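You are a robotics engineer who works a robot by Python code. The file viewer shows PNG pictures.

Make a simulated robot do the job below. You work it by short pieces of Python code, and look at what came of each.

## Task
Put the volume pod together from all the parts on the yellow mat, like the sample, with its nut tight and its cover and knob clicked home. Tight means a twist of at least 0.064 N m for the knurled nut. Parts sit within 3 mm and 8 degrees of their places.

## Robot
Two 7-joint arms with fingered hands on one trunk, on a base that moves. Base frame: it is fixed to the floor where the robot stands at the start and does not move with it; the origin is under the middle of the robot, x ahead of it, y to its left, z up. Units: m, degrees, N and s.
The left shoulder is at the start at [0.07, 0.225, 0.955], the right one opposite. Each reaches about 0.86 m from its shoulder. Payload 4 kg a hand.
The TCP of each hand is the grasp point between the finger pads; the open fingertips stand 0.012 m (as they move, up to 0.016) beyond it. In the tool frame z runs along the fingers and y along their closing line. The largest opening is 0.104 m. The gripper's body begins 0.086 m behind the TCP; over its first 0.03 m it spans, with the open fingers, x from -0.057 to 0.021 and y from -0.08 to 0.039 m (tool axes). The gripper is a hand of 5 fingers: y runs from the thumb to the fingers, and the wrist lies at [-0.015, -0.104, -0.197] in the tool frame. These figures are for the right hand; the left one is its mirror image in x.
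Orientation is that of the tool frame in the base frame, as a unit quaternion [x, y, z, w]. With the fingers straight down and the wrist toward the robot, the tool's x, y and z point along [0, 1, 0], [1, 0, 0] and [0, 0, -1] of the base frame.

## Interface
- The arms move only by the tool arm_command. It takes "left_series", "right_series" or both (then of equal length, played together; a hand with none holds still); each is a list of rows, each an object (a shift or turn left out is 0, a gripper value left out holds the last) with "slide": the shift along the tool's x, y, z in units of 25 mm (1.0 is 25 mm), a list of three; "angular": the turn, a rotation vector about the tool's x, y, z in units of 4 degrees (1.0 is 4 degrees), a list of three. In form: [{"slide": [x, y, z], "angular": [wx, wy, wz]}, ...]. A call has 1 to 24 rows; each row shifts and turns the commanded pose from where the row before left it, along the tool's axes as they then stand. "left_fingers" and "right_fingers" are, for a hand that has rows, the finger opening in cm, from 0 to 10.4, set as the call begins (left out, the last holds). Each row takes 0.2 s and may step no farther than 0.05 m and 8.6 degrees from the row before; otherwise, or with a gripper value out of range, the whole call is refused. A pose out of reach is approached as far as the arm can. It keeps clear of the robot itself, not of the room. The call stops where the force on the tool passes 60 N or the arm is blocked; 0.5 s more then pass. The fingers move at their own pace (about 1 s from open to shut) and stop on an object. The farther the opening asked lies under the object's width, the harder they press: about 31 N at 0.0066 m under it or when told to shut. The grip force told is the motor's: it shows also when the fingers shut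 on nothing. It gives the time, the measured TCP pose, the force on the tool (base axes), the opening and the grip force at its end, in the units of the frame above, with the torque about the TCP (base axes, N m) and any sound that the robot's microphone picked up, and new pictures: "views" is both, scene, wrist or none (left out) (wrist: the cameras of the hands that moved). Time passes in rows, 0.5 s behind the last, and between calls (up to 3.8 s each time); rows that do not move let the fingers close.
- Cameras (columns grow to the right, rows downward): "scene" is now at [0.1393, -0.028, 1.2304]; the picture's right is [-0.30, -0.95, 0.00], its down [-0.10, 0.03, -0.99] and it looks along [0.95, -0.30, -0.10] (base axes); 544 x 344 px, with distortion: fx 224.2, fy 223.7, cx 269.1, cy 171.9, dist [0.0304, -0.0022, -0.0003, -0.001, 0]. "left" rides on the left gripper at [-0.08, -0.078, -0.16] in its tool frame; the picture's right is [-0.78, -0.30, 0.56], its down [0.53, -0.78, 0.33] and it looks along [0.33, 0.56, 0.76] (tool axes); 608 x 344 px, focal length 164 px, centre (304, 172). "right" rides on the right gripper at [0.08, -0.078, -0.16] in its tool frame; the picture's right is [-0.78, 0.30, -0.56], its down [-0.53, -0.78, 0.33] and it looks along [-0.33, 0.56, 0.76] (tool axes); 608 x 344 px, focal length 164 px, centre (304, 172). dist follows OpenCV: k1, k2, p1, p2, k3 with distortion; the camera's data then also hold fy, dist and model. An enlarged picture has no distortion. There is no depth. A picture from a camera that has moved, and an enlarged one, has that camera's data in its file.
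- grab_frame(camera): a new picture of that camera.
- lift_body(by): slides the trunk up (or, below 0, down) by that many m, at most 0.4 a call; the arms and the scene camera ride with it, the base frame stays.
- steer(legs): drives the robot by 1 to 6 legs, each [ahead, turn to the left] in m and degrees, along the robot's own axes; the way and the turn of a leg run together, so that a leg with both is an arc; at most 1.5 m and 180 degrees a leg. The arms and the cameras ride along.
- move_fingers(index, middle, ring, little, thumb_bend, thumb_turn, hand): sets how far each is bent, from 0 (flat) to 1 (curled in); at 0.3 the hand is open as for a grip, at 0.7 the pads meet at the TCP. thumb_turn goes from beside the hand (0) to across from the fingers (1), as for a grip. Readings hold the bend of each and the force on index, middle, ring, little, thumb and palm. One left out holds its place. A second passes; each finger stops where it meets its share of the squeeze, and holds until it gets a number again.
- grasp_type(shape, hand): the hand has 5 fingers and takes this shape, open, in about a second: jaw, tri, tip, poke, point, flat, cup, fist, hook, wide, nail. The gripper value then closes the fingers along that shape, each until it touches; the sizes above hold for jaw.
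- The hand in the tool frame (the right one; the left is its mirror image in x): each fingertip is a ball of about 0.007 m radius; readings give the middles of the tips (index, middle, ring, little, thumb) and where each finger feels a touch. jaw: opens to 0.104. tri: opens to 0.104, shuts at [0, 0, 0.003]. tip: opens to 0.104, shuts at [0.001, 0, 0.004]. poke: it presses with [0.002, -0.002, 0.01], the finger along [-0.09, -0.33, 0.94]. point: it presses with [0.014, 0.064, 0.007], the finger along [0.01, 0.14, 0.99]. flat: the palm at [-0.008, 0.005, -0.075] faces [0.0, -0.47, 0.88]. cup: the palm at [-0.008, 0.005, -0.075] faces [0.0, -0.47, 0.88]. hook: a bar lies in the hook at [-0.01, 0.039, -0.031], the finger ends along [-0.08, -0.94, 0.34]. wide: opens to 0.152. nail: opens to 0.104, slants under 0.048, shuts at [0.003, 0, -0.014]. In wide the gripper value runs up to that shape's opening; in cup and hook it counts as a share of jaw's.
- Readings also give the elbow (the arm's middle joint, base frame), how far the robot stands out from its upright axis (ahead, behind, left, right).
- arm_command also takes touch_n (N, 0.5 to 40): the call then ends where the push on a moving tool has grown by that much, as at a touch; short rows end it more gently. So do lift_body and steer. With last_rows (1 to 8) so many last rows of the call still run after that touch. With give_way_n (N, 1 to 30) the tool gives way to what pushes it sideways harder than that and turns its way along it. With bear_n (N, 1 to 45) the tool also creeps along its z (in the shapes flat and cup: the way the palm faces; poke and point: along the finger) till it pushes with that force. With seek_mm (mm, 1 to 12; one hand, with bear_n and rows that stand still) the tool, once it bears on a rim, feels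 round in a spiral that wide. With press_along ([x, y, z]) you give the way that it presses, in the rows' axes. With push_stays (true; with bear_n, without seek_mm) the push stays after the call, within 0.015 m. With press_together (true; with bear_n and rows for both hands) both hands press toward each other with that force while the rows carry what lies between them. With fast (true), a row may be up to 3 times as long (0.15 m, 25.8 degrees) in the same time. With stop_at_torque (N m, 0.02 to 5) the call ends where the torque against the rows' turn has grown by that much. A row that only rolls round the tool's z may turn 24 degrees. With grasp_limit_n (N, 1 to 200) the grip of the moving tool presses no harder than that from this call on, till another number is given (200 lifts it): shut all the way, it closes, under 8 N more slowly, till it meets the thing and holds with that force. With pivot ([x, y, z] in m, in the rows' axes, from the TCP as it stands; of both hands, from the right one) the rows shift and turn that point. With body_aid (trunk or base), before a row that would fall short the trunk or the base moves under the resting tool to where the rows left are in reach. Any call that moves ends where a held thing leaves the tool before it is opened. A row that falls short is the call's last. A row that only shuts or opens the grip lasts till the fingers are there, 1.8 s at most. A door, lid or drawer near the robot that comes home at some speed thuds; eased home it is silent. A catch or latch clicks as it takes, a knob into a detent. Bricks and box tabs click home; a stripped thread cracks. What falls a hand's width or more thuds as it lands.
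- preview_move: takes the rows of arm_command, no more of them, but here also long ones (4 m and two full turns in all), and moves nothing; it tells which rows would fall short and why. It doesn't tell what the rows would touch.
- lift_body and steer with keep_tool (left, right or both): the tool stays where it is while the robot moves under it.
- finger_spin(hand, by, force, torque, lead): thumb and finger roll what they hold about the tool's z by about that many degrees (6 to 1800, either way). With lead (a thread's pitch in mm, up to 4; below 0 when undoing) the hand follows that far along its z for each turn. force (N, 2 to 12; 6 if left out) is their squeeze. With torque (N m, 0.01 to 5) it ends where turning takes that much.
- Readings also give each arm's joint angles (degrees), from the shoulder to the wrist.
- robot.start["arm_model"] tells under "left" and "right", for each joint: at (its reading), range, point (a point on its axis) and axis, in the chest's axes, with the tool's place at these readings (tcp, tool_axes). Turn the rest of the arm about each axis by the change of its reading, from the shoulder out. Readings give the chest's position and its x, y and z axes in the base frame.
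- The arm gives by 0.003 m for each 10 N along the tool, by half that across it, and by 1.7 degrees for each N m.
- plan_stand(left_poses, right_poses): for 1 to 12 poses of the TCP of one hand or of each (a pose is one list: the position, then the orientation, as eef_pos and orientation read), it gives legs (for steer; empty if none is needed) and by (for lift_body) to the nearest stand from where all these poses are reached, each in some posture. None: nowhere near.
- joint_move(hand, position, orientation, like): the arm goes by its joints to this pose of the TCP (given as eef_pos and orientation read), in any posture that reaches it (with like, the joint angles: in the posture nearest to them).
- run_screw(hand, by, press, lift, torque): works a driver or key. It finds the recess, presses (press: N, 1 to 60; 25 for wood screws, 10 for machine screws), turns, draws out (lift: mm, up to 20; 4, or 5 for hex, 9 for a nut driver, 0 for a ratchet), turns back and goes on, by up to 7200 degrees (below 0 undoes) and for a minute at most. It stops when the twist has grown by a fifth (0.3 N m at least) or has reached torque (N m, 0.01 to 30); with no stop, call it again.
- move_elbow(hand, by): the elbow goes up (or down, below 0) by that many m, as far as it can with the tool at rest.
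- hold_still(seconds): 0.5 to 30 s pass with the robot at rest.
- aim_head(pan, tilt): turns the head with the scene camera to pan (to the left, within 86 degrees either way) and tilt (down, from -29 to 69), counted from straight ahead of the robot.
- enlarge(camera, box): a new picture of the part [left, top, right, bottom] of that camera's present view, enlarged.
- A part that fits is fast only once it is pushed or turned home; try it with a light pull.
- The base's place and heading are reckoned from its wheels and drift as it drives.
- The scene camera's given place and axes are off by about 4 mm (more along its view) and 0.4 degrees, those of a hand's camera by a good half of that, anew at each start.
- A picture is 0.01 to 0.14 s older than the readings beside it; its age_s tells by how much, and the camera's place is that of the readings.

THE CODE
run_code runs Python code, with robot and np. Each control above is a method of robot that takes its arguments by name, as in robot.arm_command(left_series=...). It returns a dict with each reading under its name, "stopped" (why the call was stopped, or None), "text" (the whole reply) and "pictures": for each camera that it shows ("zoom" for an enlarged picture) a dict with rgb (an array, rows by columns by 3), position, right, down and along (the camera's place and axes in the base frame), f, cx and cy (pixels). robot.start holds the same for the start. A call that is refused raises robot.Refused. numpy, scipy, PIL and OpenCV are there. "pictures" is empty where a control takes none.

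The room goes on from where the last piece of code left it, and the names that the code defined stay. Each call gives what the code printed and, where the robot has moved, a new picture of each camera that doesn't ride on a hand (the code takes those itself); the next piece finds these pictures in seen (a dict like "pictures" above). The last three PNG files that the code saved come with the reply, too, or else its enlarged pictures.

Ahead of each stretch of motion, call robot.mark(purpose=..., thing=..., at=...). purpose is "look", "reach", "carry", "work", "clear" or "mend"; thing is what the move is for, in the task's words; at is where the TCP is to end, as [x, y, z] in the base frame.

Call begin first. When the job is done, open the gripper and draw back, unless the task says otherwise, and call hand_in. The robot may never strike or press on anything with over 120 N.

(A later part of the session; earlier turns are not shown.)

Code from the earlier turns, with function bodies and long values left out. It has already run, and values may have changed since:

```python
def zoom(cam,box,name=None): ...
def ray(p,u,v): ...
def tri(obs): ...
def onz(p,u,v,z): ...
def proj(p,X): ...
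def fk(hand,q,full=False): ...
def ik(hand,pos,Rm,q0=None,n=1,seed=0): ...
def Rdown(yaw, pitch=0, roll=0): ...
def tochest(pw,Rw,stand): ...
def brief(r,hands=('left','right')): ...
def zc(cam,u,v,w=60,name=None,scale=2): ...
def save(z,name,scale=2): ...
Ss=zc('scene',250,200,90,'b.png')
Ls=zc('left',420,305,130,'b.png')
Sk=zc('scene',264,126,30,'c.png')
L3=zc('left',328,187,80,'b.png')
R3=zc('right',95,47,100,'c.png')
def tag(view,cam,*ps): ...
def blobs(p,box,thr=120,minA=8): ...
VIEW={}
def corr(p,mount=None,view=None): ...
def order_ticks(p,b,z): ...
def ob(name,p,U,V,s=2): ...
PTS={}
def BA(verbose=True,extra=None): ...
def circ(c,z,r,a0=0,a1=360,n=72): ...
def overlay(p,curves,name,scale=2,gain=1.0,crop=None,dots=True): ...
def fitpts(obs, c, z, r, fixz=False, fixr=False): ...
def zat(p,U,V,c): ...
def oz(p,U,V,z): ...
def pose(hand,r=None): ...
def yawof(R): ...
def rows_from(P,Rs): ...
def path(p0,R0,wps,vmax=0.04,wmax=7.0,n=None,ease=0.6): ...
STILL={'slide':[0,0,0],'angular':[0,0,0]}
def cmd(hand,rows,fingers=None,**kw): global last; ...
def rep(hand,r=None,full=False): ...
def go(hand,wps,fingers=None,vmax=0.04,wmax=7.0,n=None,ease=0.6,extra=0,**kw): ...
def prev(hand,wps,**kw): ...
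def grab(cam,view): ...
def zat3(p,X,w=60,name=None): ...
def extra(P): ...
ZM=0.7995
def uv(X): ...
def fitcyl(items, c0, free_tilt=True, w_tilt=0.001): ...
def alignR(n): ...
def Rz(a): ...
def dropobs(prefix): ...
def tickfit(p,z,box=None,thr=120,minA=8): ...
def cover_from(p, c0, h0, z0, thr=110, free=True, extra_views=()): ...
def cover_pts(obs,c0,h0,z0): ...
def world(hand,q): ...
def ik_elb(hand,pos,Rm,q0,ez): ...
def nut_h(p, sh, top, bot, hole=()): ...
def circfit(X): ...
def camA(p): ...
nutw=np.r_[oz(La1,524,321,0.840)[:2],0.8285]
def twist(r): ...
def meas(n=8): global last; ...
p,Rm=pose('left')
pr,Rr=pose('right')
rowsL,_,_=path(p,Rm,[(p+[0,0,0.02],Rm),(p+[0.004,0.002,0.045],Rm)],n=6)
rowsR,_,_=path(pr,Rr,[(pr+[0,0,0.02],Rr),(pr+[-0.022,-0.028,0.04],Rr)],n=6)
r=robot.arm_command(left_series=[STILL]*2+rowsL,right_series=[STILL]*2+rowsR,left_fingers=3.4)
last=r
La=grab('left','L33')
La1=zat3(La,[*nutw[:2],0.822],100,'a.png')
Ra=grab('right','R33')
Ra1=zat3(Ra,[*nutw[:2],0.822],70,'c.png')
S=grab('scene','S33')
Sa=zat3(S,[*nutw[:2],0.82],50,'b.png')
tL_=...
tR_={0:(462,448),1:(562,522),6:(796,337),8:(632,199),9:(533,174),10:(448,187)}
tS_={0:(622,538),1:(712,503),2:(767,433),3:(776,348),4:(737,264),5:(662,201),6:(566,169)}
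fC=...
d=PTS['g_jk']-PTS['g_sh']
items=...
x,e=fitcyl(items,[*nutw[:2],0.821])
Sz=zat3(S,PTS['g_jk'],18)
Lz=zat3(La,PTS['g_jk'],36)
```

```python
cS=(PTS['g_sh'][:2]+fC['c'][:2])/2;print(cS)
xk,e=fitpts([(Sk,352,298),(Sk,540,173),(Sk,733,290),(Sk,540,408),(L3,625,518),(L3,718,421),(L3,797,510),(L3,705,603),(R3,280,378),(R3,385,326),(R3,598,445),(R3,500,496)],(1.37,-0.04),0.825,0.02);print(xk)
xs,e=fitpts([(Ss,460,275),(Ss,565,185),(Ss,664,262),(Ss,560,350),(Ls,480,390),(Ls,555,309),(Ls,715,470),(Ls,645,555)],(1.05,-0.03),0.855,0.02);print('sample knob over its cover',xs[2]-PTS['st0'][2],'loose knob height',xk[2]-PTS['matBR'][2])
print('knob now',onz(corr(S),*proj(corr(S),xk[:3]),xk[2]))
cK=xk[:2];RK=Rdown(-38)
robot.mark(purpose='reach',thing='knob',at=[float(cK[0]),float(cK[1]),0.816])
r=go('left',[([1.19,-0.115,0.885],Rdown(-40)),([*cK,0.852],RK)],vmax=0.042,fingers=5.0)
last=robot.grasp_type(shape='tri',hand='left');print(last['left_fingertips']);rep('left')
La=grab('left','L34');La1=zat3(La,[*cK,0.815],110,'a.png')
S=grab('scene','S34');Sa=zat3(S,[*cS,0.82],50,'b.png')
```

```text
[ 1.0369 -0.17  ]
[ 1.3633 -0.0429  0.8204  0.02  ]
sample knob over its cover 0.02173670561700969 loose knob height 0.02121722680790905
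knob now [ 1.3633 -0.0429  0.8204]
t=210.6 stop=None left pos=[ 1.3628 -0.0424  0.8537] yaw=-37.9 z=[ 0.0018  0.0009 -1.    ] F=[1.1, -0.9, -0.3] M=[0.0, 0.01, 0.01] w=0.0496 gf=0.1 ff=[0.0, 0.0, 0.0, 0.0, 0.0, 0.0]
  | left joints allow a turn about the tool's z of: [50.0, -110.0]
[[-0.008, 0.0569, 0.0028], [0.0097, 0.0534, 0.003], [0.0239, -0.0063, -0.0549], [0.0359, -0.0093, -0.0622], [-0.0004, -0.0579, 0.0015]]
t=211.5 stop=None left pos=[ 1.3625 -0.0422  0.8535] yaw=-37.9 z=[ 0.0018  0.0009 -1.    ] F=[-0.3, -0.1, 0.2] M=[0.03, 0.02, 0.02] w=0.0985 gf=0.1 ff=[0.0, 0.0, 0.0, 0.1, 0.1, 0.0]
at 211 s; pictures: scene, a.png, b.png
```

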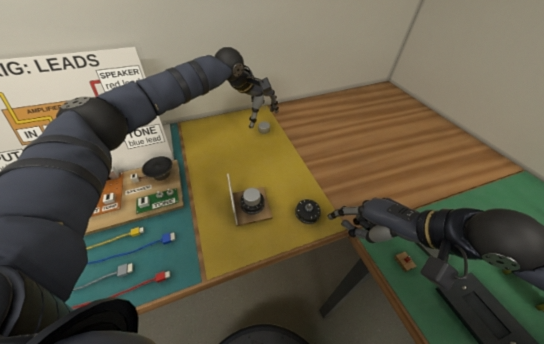

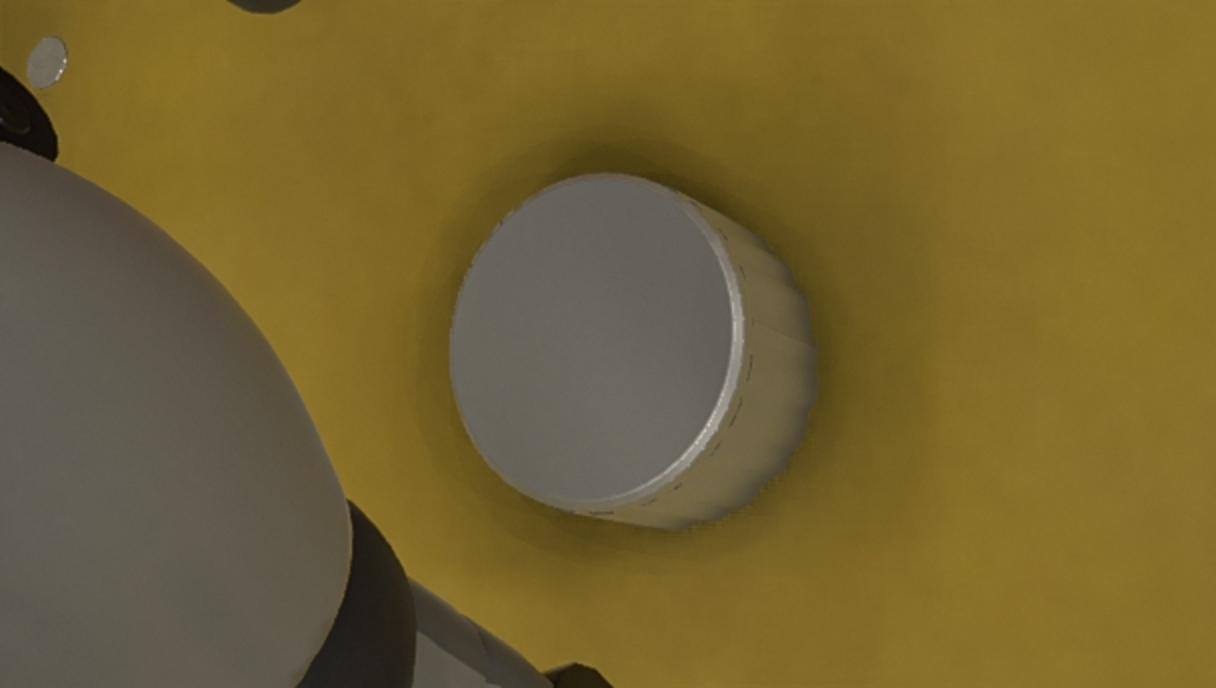

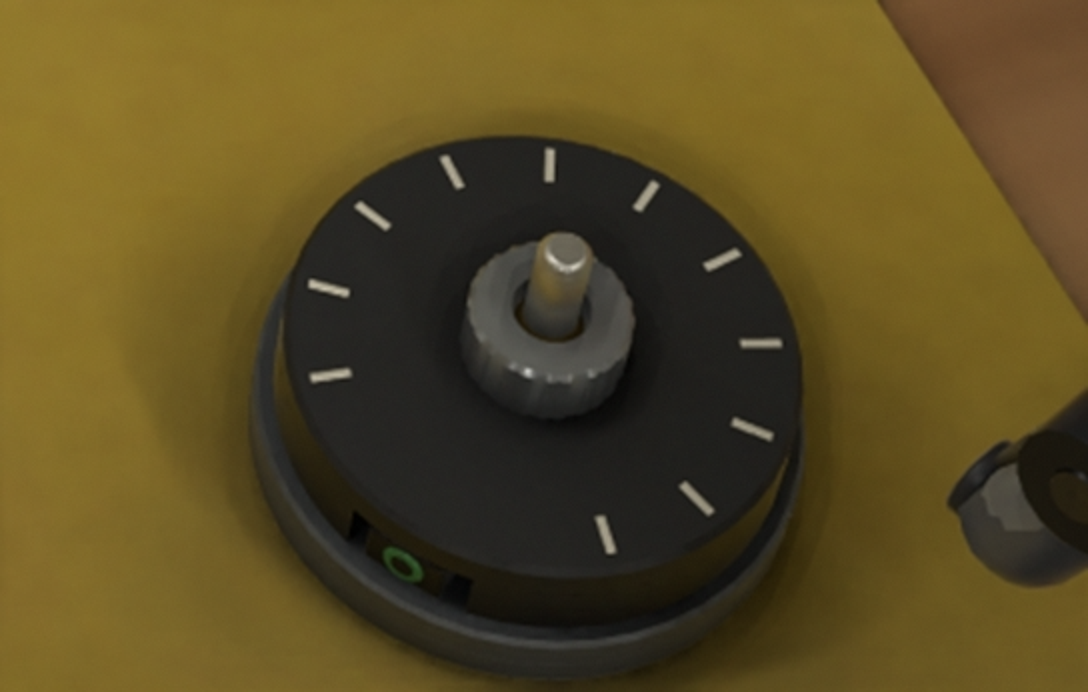

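```python
top=[(449,350),(470,440),(520,492),(500,222),(560,183),(620,173),(743,330),(715,430),(650,493),(700,207)]
xk2,e=fitpts([(La1,*t) for t in top],cK,0.8204,0.02,fixz=True);print(xk2,e)
print(fitpts([(La1,*t) for t in ((816,360),(800,440),(750,503),(690,527),(790,280))],cK,ZM,0.02,fixz=True,fixr=True))
cK=xk2[:2];gp=np.array([0.0002,0.0005,0.0037]);T=np.r_[cK,0.8118]-RK@gp;print(T)
r=go('left',[(T+[0,0,0.02],RK),(T,RK)],fingers=5.8,vmax=0.009);print(r['left_fingertips'])
La=grab('left','L35');La1=zat3(La,[*cK,0.812],130,'a.png')
```

```text
[ 1.363  -0.0431  0.8204  0.02  ] [-0.01  0.17  0.12 -0.1  -0.29  0.01 -0.14 -0.17 -0.1   0.52]
(array([ 1.3628, -0.0426,  0.7995,  0.02  ]), array([ 0.11,  0.09,  0.06, -0.21, -0.22]))
[ 1.3625 -0.0429  0.8155]
t=212.9 stop=None left pos=[ 1.3627 -0.0426  0.8151] yaw=-37.9 z=[ 0.0018  0.0009 -1.    ] F=[0.0, 0.2, 0.3] M=[-0.01, -0.03, -0.01] w=0.0583 gf=0.0 ff=[0.0, 0.0, 0.0, 0.0, 0.0, 0.0]
  | left joints allow a turn about the tool's z of: [40.0, -110.0]
[[-0.0094, 0.036, 0.0041], [0.0094, 0.0368, 0.0041], [0.0239, -0.0063, -0.0549], [0.035, -0.0082, -0.062], [-0.0001, -0.0369, 0.003]]
at 213 s; pictures: scene, a.png
```

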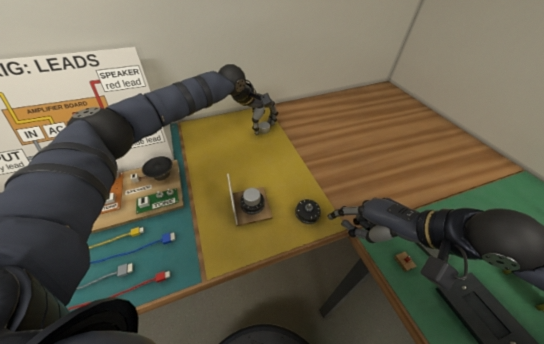

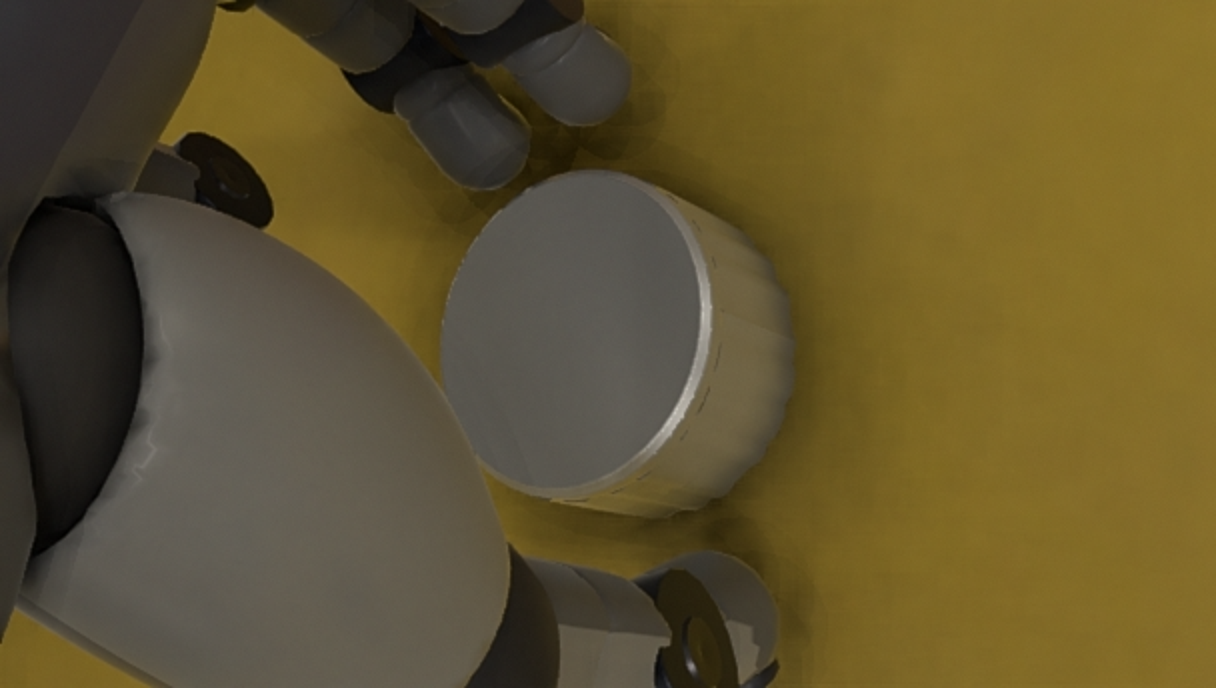

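```python
r=cmd('left',[STILL]*4,fingers=2.5,grasp_limit_n=16);rep('left');print(r['left_fingertips'])
La=grab('left','L36');La1=zat3(La,[*cK,0.812],110,'a.png')
S=grab('scene','S36');Sa=zat3(S,[*cK,0.812],40,'b.png')
```

```text
t=214.6 stop=None left pos=[ 1.3626 -0.0426  0.8149] yaw=-37.9 z=[ 0.0018  0.0009 -1.    ] F=[0.3, -0.4, 0.3] M=[0.0, -0.03, 0.02] w=0.0318 gf=15.8 ff=[6.7, 7.8, 0.0, 0.0, 14.3, 0.0]
  | left_mean force: [-0.21, -0.05, 0.02]
  | right_mean force: [0.06, -0.18, 0.07]
  | left joints allow a turn about the tool's z of: [40.0, -110.0]
[[-0.0091, 0.0215, 0.0047], [0.0074, 0.0227, 0.0043], [0.0249, -0.0076, -0.0627], [0.0353, -0.0067, -0.0689], [0.0002, -0.0254, 0.0027]]
at 215 s; pictures: scene, a.png, b.png
```

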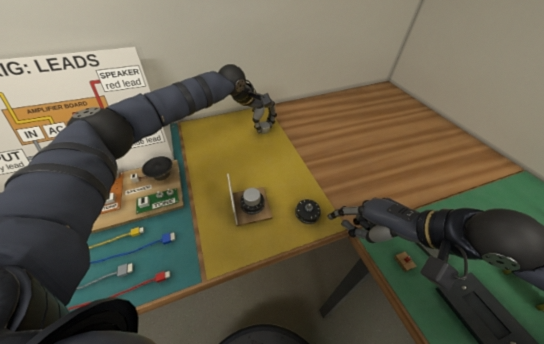

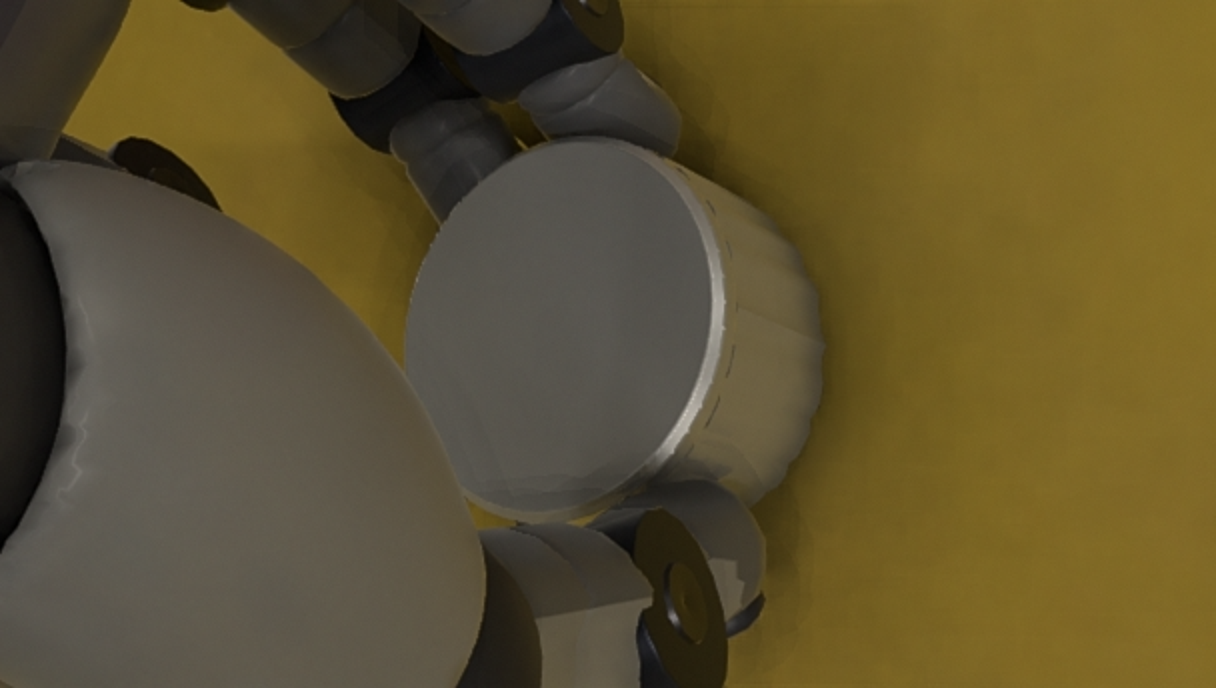

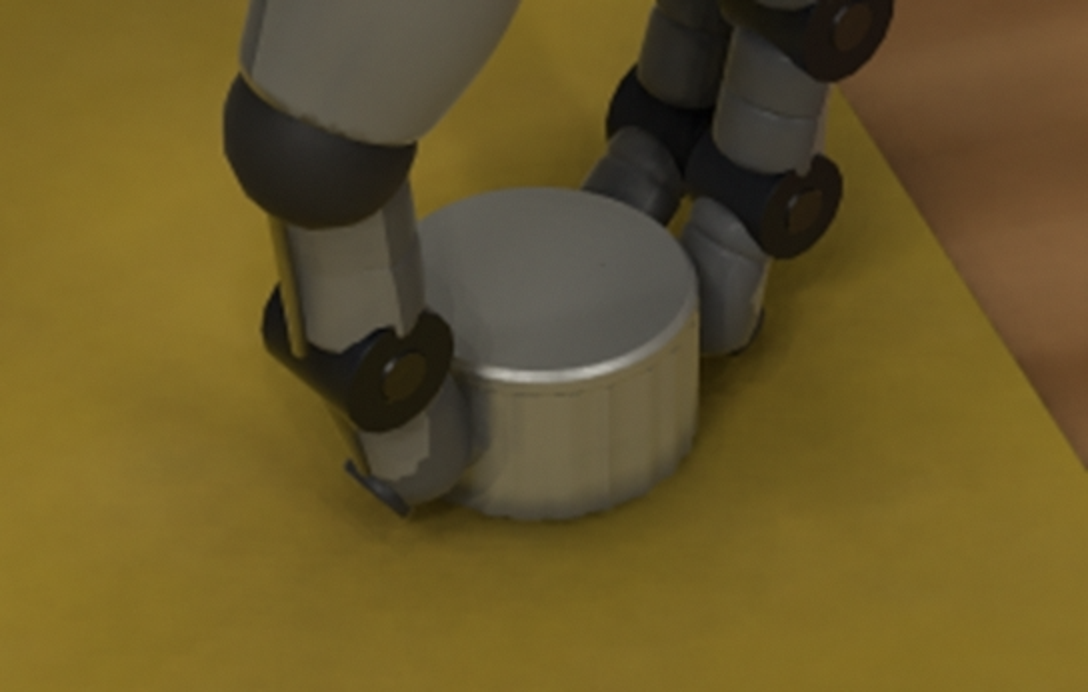

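```python
top=[(405,340),(412,290),(470,195),(540,145),(590,137),(725,300),(700,420),(650,485),(550,522),(680,172)]
xk2,e=fitpts([(La1,*t) for t in top],cK,0.8204,0.02,fixz=True);print(xk2,e)
p,Rm=pose('left');kb=Rm.T@(np.r_[xk2[:2],ZM]-p);print(kb)
RP=Rz(-4)@Rm;T=np.r_[cS,0.8402+0.004]-RP@kb;print(T)
robot.mark(purpose='carry',thing='knob',at=[float(T[0]),float(T[1]),0.837])
r=go('left',[(p+[-0.002,0,0.025],Rm),([1.28,-0.075,0.882],Rdown(-39)),([1.11,-0.145,0.888],Rdown(-41)),(T+[0.003,0.001,0.013],RP),(T,RP)],vmax=0.032);print(r['left_fingertips'])
La=grab('left','L37');La1=zat3(La,[*cS,0.84],125,'a.png')
S=grab('scene','S37');Sa=zat3(S,[*cS,0.838],64,'b.png')
Ra=grab('right','R37');Ra1=zat3(Ra,[*cS,0.838],100,'c.png')
```

```text
[ 1.3641 -0.0432  0.8204  0.0201] [ 0.09  0.33 -0.37 -0.05 -0.07 -0.26  0.12  0.19 -0.31  0.33]
[0.0004 0.0016 0.0154]
[ 1.0354 -0.1692  0.8596]
t=218.7 stop=None left pos=[ 1.0368 -0.1675  0.861 ] yaw=-41.8 z=[-0.0045  0.0002 -1.    ] F=[0.9, -0.6, 0.0] M=[-0.01, 0.02, 0.0] w=0.0316 gf=16.2 ff=[6.6, 7.8, 0.1, 0.0, 14.3, 0.0]
  | left joints allow a turn about the tool's z of: [230.0, -100.0]
[[-0.0095, 0.0211, 0.0034], [0.009, 0.0217, 0.004], [0.0245, -0.0044, -0.0656], [0.0366, -0.0052, -0.07], [-0.0011, -0.0255, 0.0031]]
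at 219 s; pictures: scene, a.png, b.png, c.png
```

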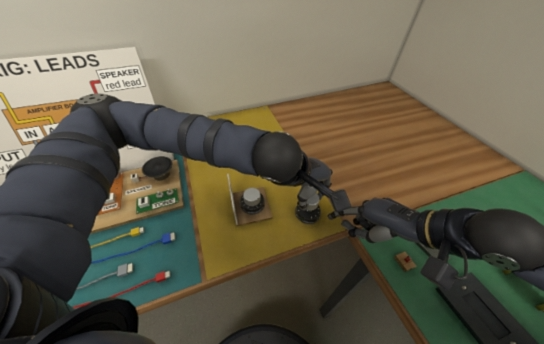

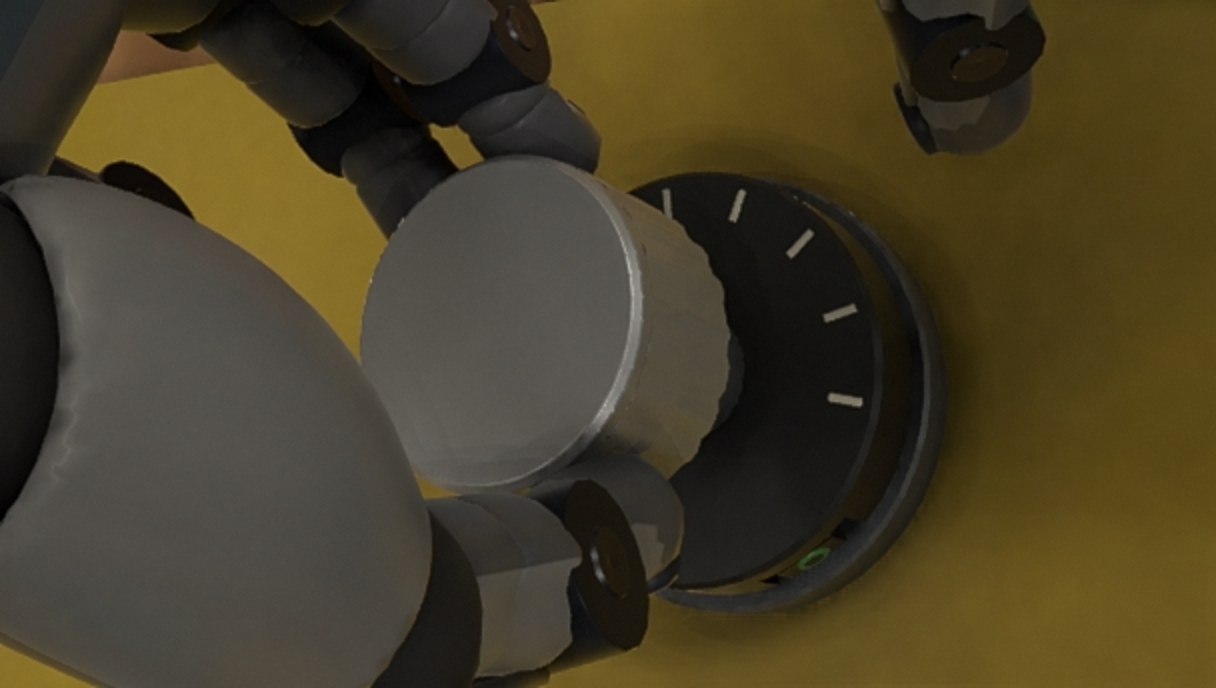

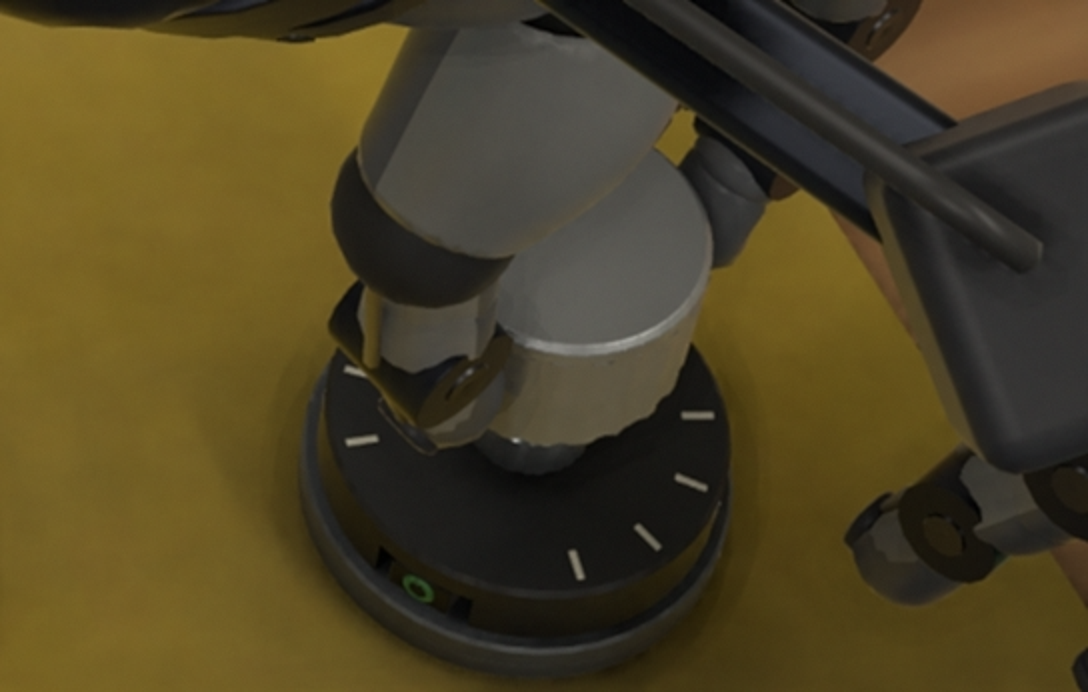

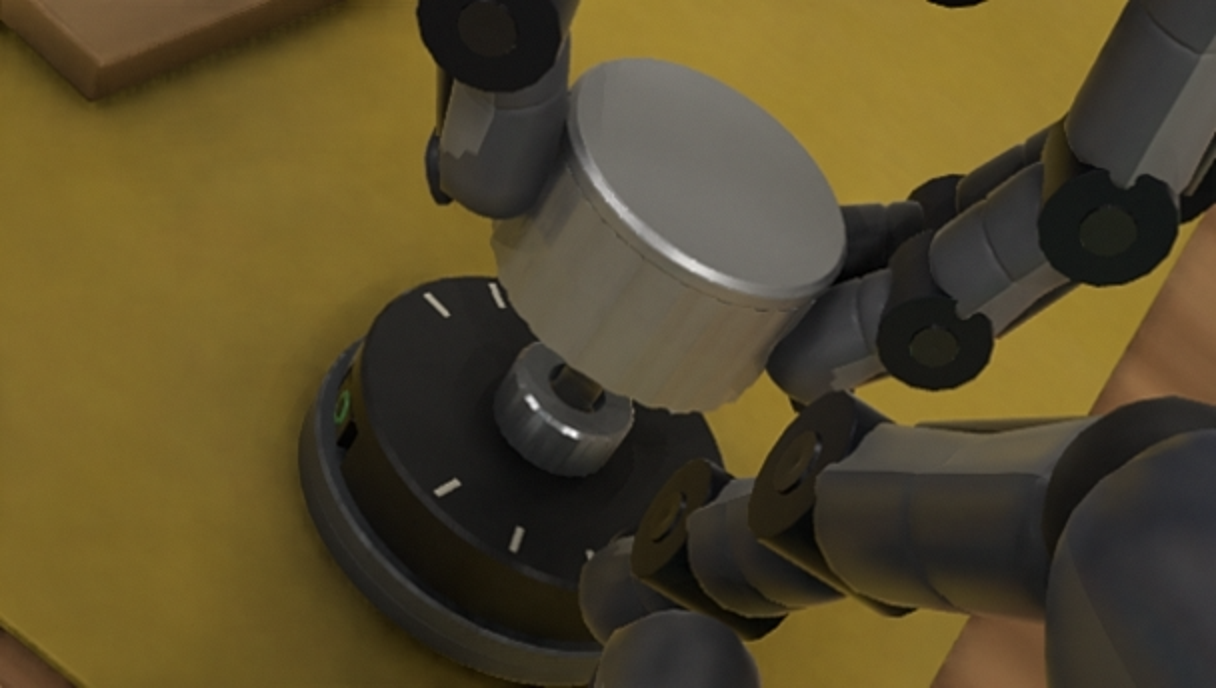

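```python
ob('g0',La1,845,400);ob('g0',Sa,576,565);ob('g0',Ra1,447,488)
ob('g1',La1,840,313);ob('g1',Sa,648,537);ob('g1',Ra1,516,539)
ob('g10',Sa,362,440);ob('g10',Ra1,436,305)
ob('g3',La1,738,205);ob('g3',Sa,698,415)
ob('g_jk',La1,814,559);ob('g_jk',Sa,419,589);ob('g_jk',Ra1,343,407)
BA(False,extra);print({k:PTS[k] for k in ('g0','g1','g10','g_sh')},{k:np.round(VIEW[k][:3]*1000,2) for k in ('L37','R37','S37')})
fC=cover_pts([(La1,0,845,400),(La1,1,840,313),(La1,2,800,243),(La1,3,738,205),(Sa,0,576,565),(Sa,1,648,537),(Sa,2,691,483),(Sa,3,698,415),(Sa,10,362,440),(Ra1,0,447,488),(Ra1,1,516,539),(Ra1,10,436,305)],cS,147,0.82);print(fC)
HK=0.0212
items=[(La1,*t,HK,0.0199) for t in ((360,335),(370,285),(420,200),(480,163),(525,156),(643,305),(620,400),(570,460),(480,490),(605,195))]
items+=[(Ra1,*t,HK,0.0199) for t in ((567,120),(590,72),(640,58),(720,80),(810,158),(846,240),(815,293),(760,302),(690,275),(610,208))]
items+=[(Sa,*t,HK,0.0199) for t in ((712,245),(690,185),(660,153),(690,305),(590,356),(520,344))]
items+=[(La1,*t,0,0.0198) for t in ((730,350),(718,410),(715,270),(690,460))]+[(Ra1,*t,0,0.0198) for t in ((492,240),(510,305),(570,365),(640,402),(700,412),(745,390))]+[(Sa,*t,0,0.0198) for t in ((560,444),(620,432),(670,393),(505,436))]
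x,e=fitcyl(items,[*cS,0.845]);print(x,e)
ns=np.array([x[3],x[4],1]);ov=[x[:3]+circ((0,0),h,r_,n=48)@alignR(ns) for h,r_ in ((0,0.0198),(HK,0.0199))]
overlay(Ra1,ov,'a.png',gain=1.2);overlay(La1,ov,'b.png',gain=1.2);overlay(Sa,ov,'c.png',gain=1.2);
```

```text
{'g0': array([ 1.013 , -0.175 ,  0.8207]), 'g1': array([ 1.0178, -0.1852,  0.8208]), 'g10': array([ 1.0315, -0.1463,  0.8209]), 'g_sh': array([ 1.0363, -0.1699,  0.8402])} {'L37': array([-0.35, -0.11,  0.17]), 'R37': array([-0.17,  0.08, -0.02]), 'S37': array([ 0.04, -0.08,  0.03])}
{'c': array([ 1.0367, -0.1699,  0.8208]), 'h': np.float64(146.88687170143024), 'n': array([0.0015, 0.0028, 1.    ]), 'rms': 0.04768307168902848}
[ 1.0365 -0.1679  0.8456 -0.0013 -0.0289] [ 0.04 -0.06  0.11 -0.12 -0.19 -0.41 -0.1  -0.12 -0.37 -0.47  0.2  -0.37
 -0.15  0.58  0.16  0.1  -0.22  0.41  0.26  0.12 -0.07 -0.07 -0.08 -0.7
 -0.19 -0.26  0.2   0.22  0.4   0.25  0.02  0.57 -0.2  -0.36  0.1   0.19
  0.08  0.24  0.59  0.06]
at 219 s; pictures: a.png, b.png, c.png
```

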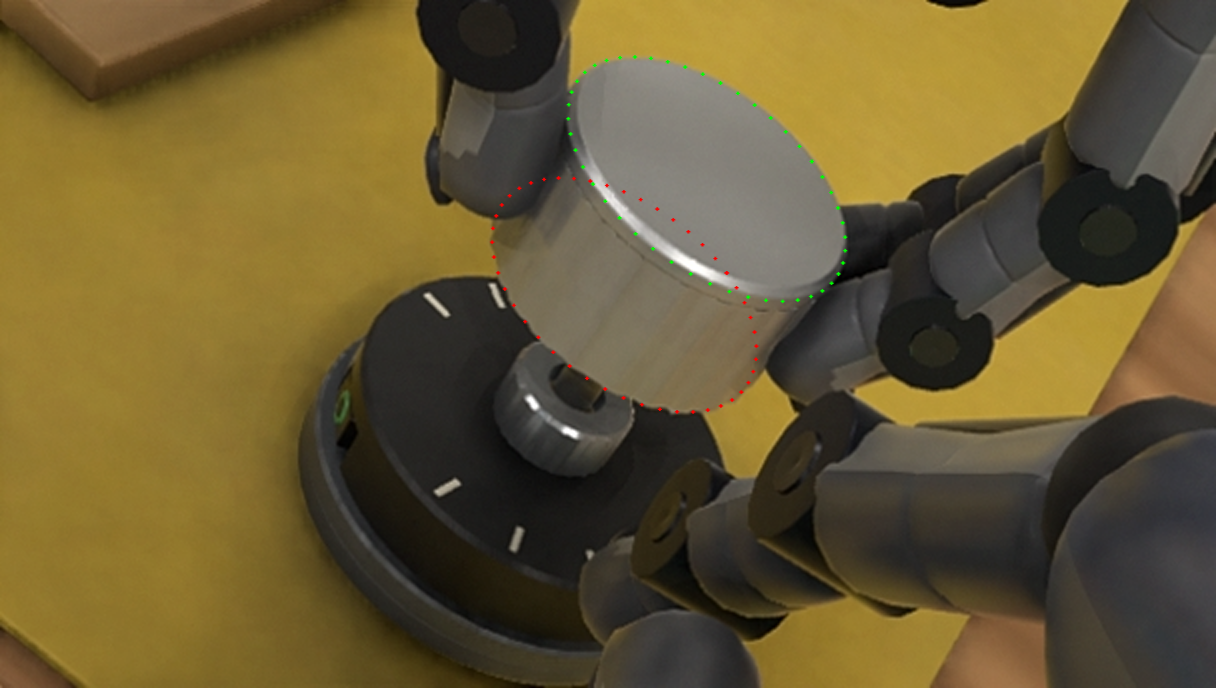

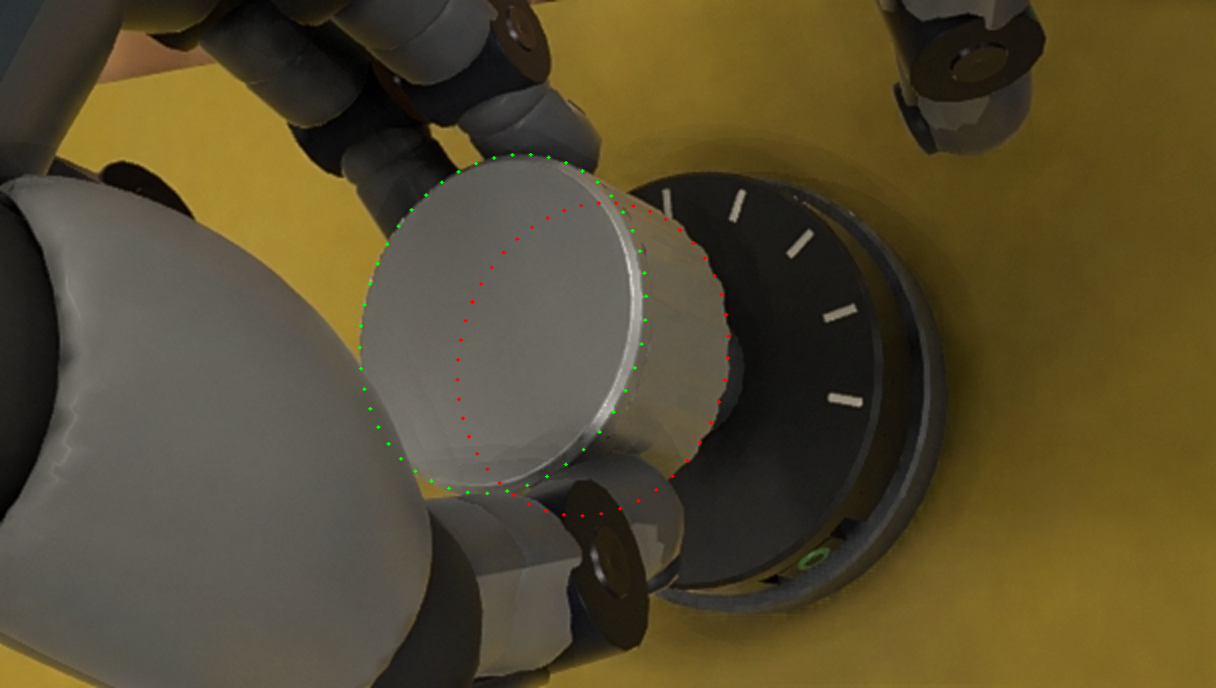

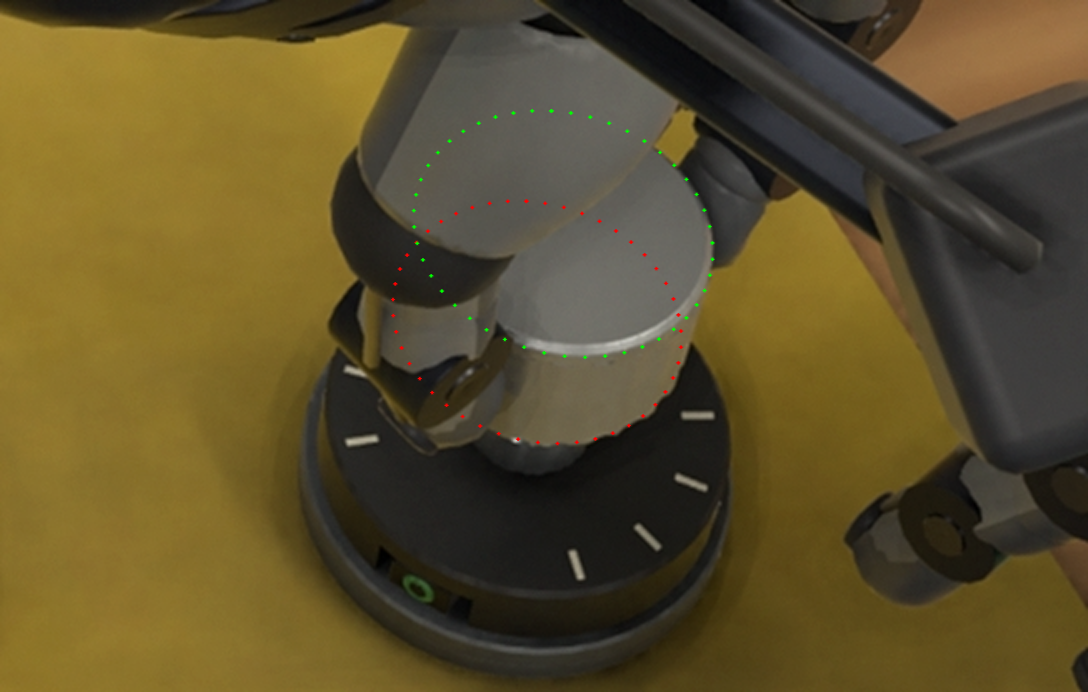

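```python
cS=np.array([1.0365,-0.1699]);p,Rm=pose('left');kc=x[:3]+np.array([x[3],x[4],1])*0.01
Q=alignR([x[3],x[4],1]);RP=Q@Rm;kct=Rm.T@(kc-p);T0=np.r_[cS,kc[2]-0.003]-RP@kct;print(T0-p)
rows1,_,_=path(p,Rm,[(T0,RP)],n=2);rows2,_,_=path(T0,RP,[(T0+[0,0,-0.008],RP)],n=3,ease=0.3)
r=cmd('left',rows1+rows2,touch_n=3);rep('left')
La=grab('left','L38');La1=zat3(La,[*cS,0.835],115,'a.png')
S=grab('scene','S38');Sa=zat3(S,[*cS,0.833],58,'b.png')
Ra=grab('right','R38');Ra1=zat3(Ra,[*cS,0.833],90,'c.png')
```

```text
[-0.     -0.0015 -0.003 ]
t=220.0 stop=None left pos=[ 1.0369 -0.1689  0.8501] yaw=-41.9 z=[-0.0022 -0.0295 -0.9996] F=[0.8, 0.6, -0.9] M=[-0.02, -0.02, 0.01] w=0.0317 gf=15.9 ff=[6.4, 8.6, 0.1, 0.0, 14.9, 0.0]
  | left joints allow a turn about the tool's z of: [230.0, -100.0]
at 220 s; pictures: scene, a.png, b.png, c.png
```

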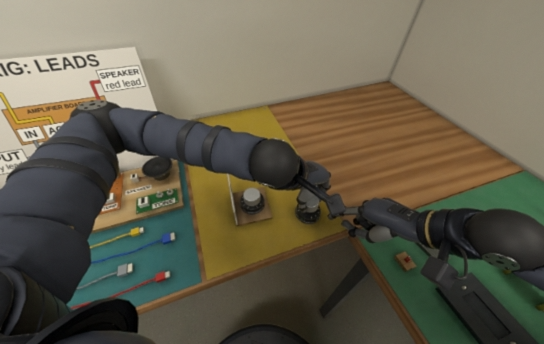

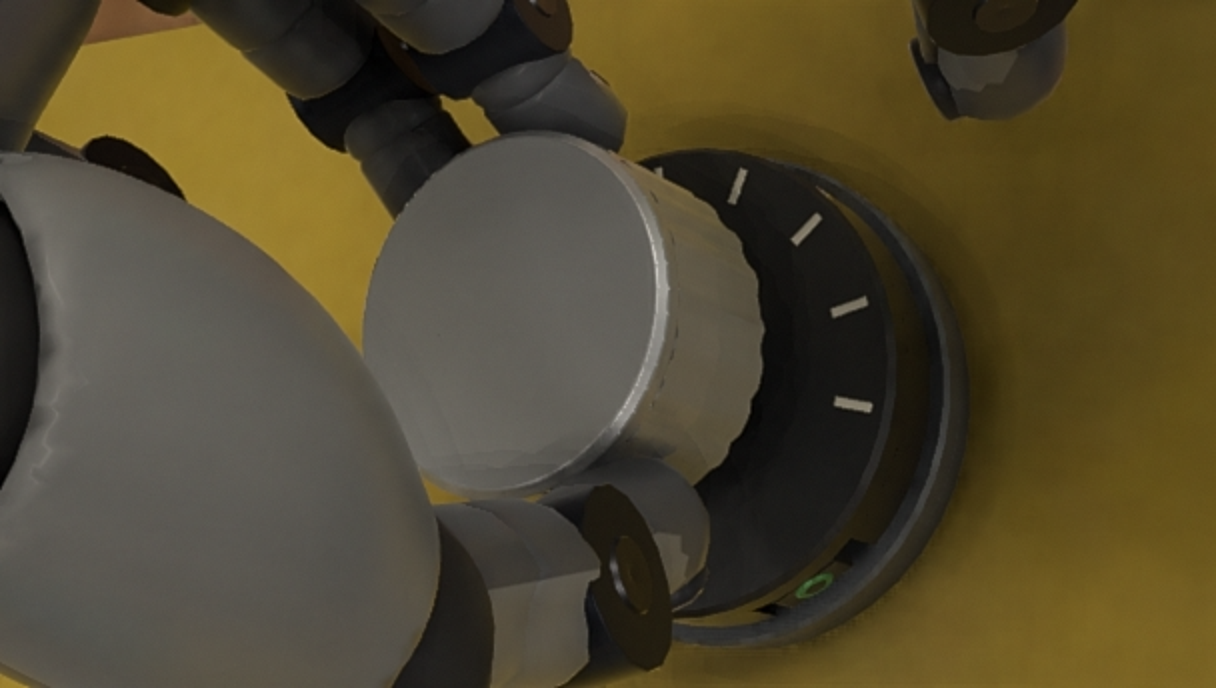

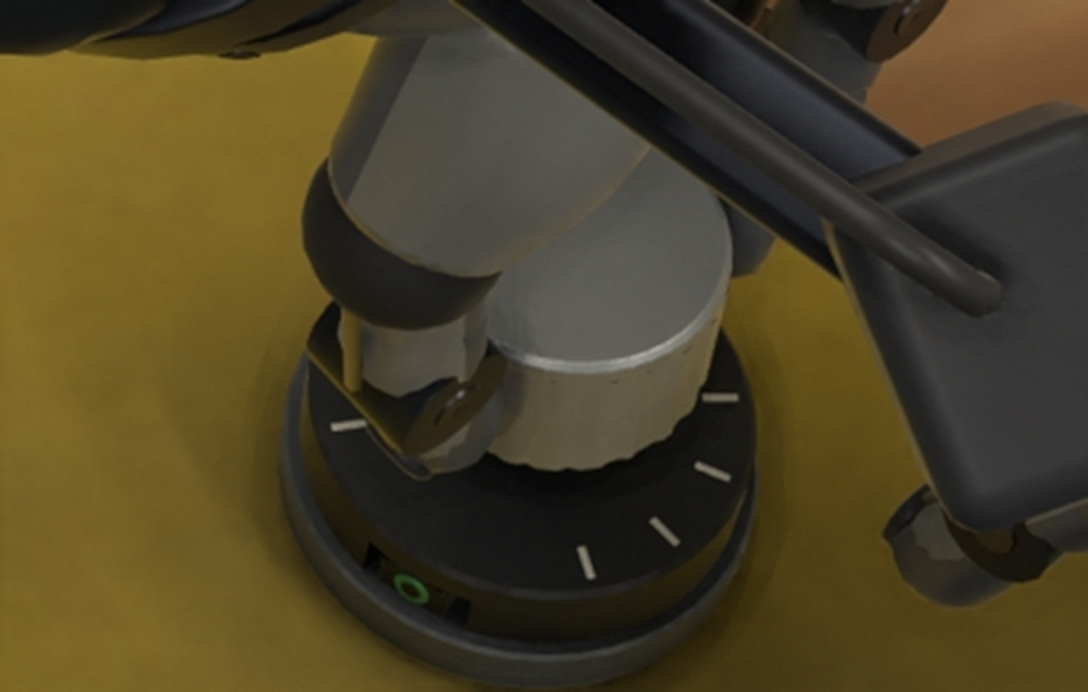

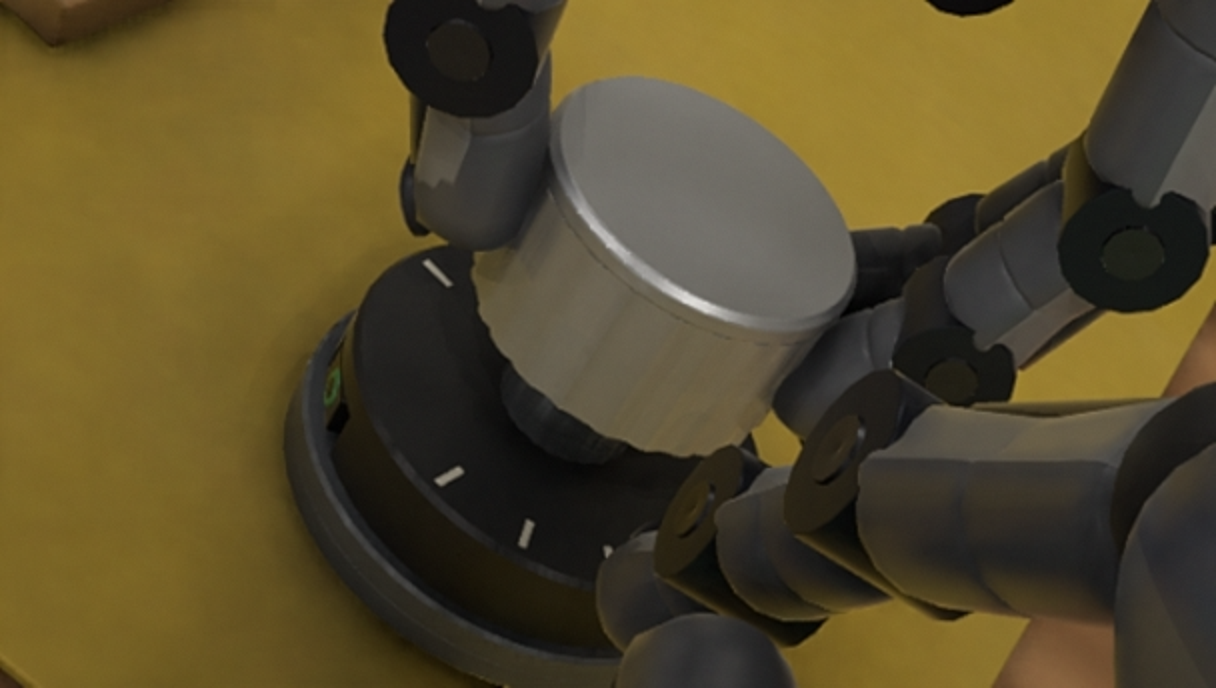

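```python
ob('g0',La1,853,405);ob('g0',Sa,586,562);ob('g0',Ra1,449,476)
ob('g1',La1,849,307);ob('g1',Sa,664,531);ob('g1',Ra1,526,534)
ob('g10',Ra1,437,273)
ob('g3',La1,738,186);ob('g3',Sa,720,398)
ob('g_jk',La1,814,586);ob('g_jk',Sa,411,589);ob('g_jk',Ra1,332,388)
BA(False,extra);print({k:PTS[k] for k in ('g0','g1','g10','g_sh')},{k:np.round(VIEW[k][:3]*1000,2) for k in ('L38','R38','S38')})
fC=cover_pts([(La1,0,853,405),(La1,1,849,307),(La1,2,806,229),(La1,3,738,186),(Sa,0,586,562),(Sa,1,664,531),(Sa,2,712,472),(Sa,3,720,398),(Ra1,0,449,476),(Ra1,1,526,534),(Ra1,10,437,273)],cS,147,0.82);print(fC)
items=[(La1,*t,HK,0.0199) for t in ((363,330),(374,270),(425,182),(490,139),(540,131),(670,295),(645,395),(590,463),(490,496),(630,175))]
items+=[(Ra1,*t,HK,0.0199) for t in ((549,145),(575,92),(635,77),(720,100),(818,185),(857,270),(825,326),(765,337),(680,303),(595,232))]
items+=[(Sa,*t,HK,0.0199) for t in ((731,250),(718,200),(705,322),(590,375),(515,362))]
items+=[(La1,*t,0,0.0198) for t in ((764,340),(750,412),(745,255),(720,465))]+[(Ra1,*t,0,0.0198) for t in ((471,272),(490,338),(555,402),(625,443),(690,457),(742,437))]+[(Sa,*t,0,0.0198) for t in ((565,470),(630,458),(690,410),(505,461))]
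x,e=fitcyl(items,[*cS,0.835]);print(x,e,'bore entry',x[:2]+x[3:]*0.009)
```

```text
{'g0': array([ 1.0128, -0.1749,  0.8208]), 'g1': array([ 1.0176, -0.1852,  0.8208]), 'g10': array([ 1.0313, -0.1462,  0.8209]), 'g_sh': array([ 1.0362, -0.1698,  0.8402])} {'L38': array([-0.38, -0.27,  0.1 ]), 'R38': array([-0.16,  0.04,  0.  ]), 'S38': array([ 0.02, -0.04,  0.01])}
{'c': array([ 1.0366, -0.1698,  0.8206]), 'h': np.float64(146.98157446419202), 'n': array([ 0.0122, -0.0024,  1.    ]), 'rms': 0.04300470752679813}
[ 1.0365 -0.1696  0.8356  0.0115  0.0015] [-0.24 -0.18  0.04 -0.05 -0.2  -0.1   0.13  0.11 -0.3  -0.37  0.33 -0.42
 -0.26  0.59 -0.01  0.34  0.07  0.56 -0.06 -0.17 -0.13  0.13 -0.53 -0.07
  0.05  0.06  0.15  0.02  0.24  0.15  0.42 -0.55 -0.22  0.22  0.04 -0.02
  0.08  0.26  0.05] bore entry [ 1.0366 -0.1696]
at 220 s; pictures: none, as the robot has not moved
```

```python
p,Rm=pose('left');d=np.array([-0.0002,-0.0002,0])
robot.mark(purpose='work',thing='knob',at=[float(p[0]),float(p[1]),0.835])
r=go('left',[(p+d+[0,0,-0.002],Rm),(p+d+[0,0,-0.018],Rm)],n=9,ease=0,touch_n=7);print(r['left_fingertips'])
La=grab('left','L39');La1=zat3(La,[*cS,0.83],115,'a.png')
Ra=grab('right','R39');Ra1=zat3(Ra,[*cS,0.828],85,'c.png')
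```

```text
t=222.1 stop=None left pos=[ 1.037  -0.1711  0.8344] yaw=-41.9 z=[-0.0014 -0.0313 -0.9995] F=[-1.8, 1.0, 5.0] M=[0.02, 0.02, 0.0] w=0.0316 gf=16.3 ff=[6.8, 8.2, 0.0, 0.0, 16.3, 0.0]
  | left joints allow a turn about the tool's z of: [230.0, -100.0]
  | heard: snap
[[-0.0095, 0.0211, 0.0034], [0.0089, 0.0226, 0.0043], [0.0245, -0.0044, -0.0656], [0.0366, -0.0052, -0.07], [0.0, -0.0252, 0.0033]]
at 222 s; pictures: scene, a.png, c.png
```

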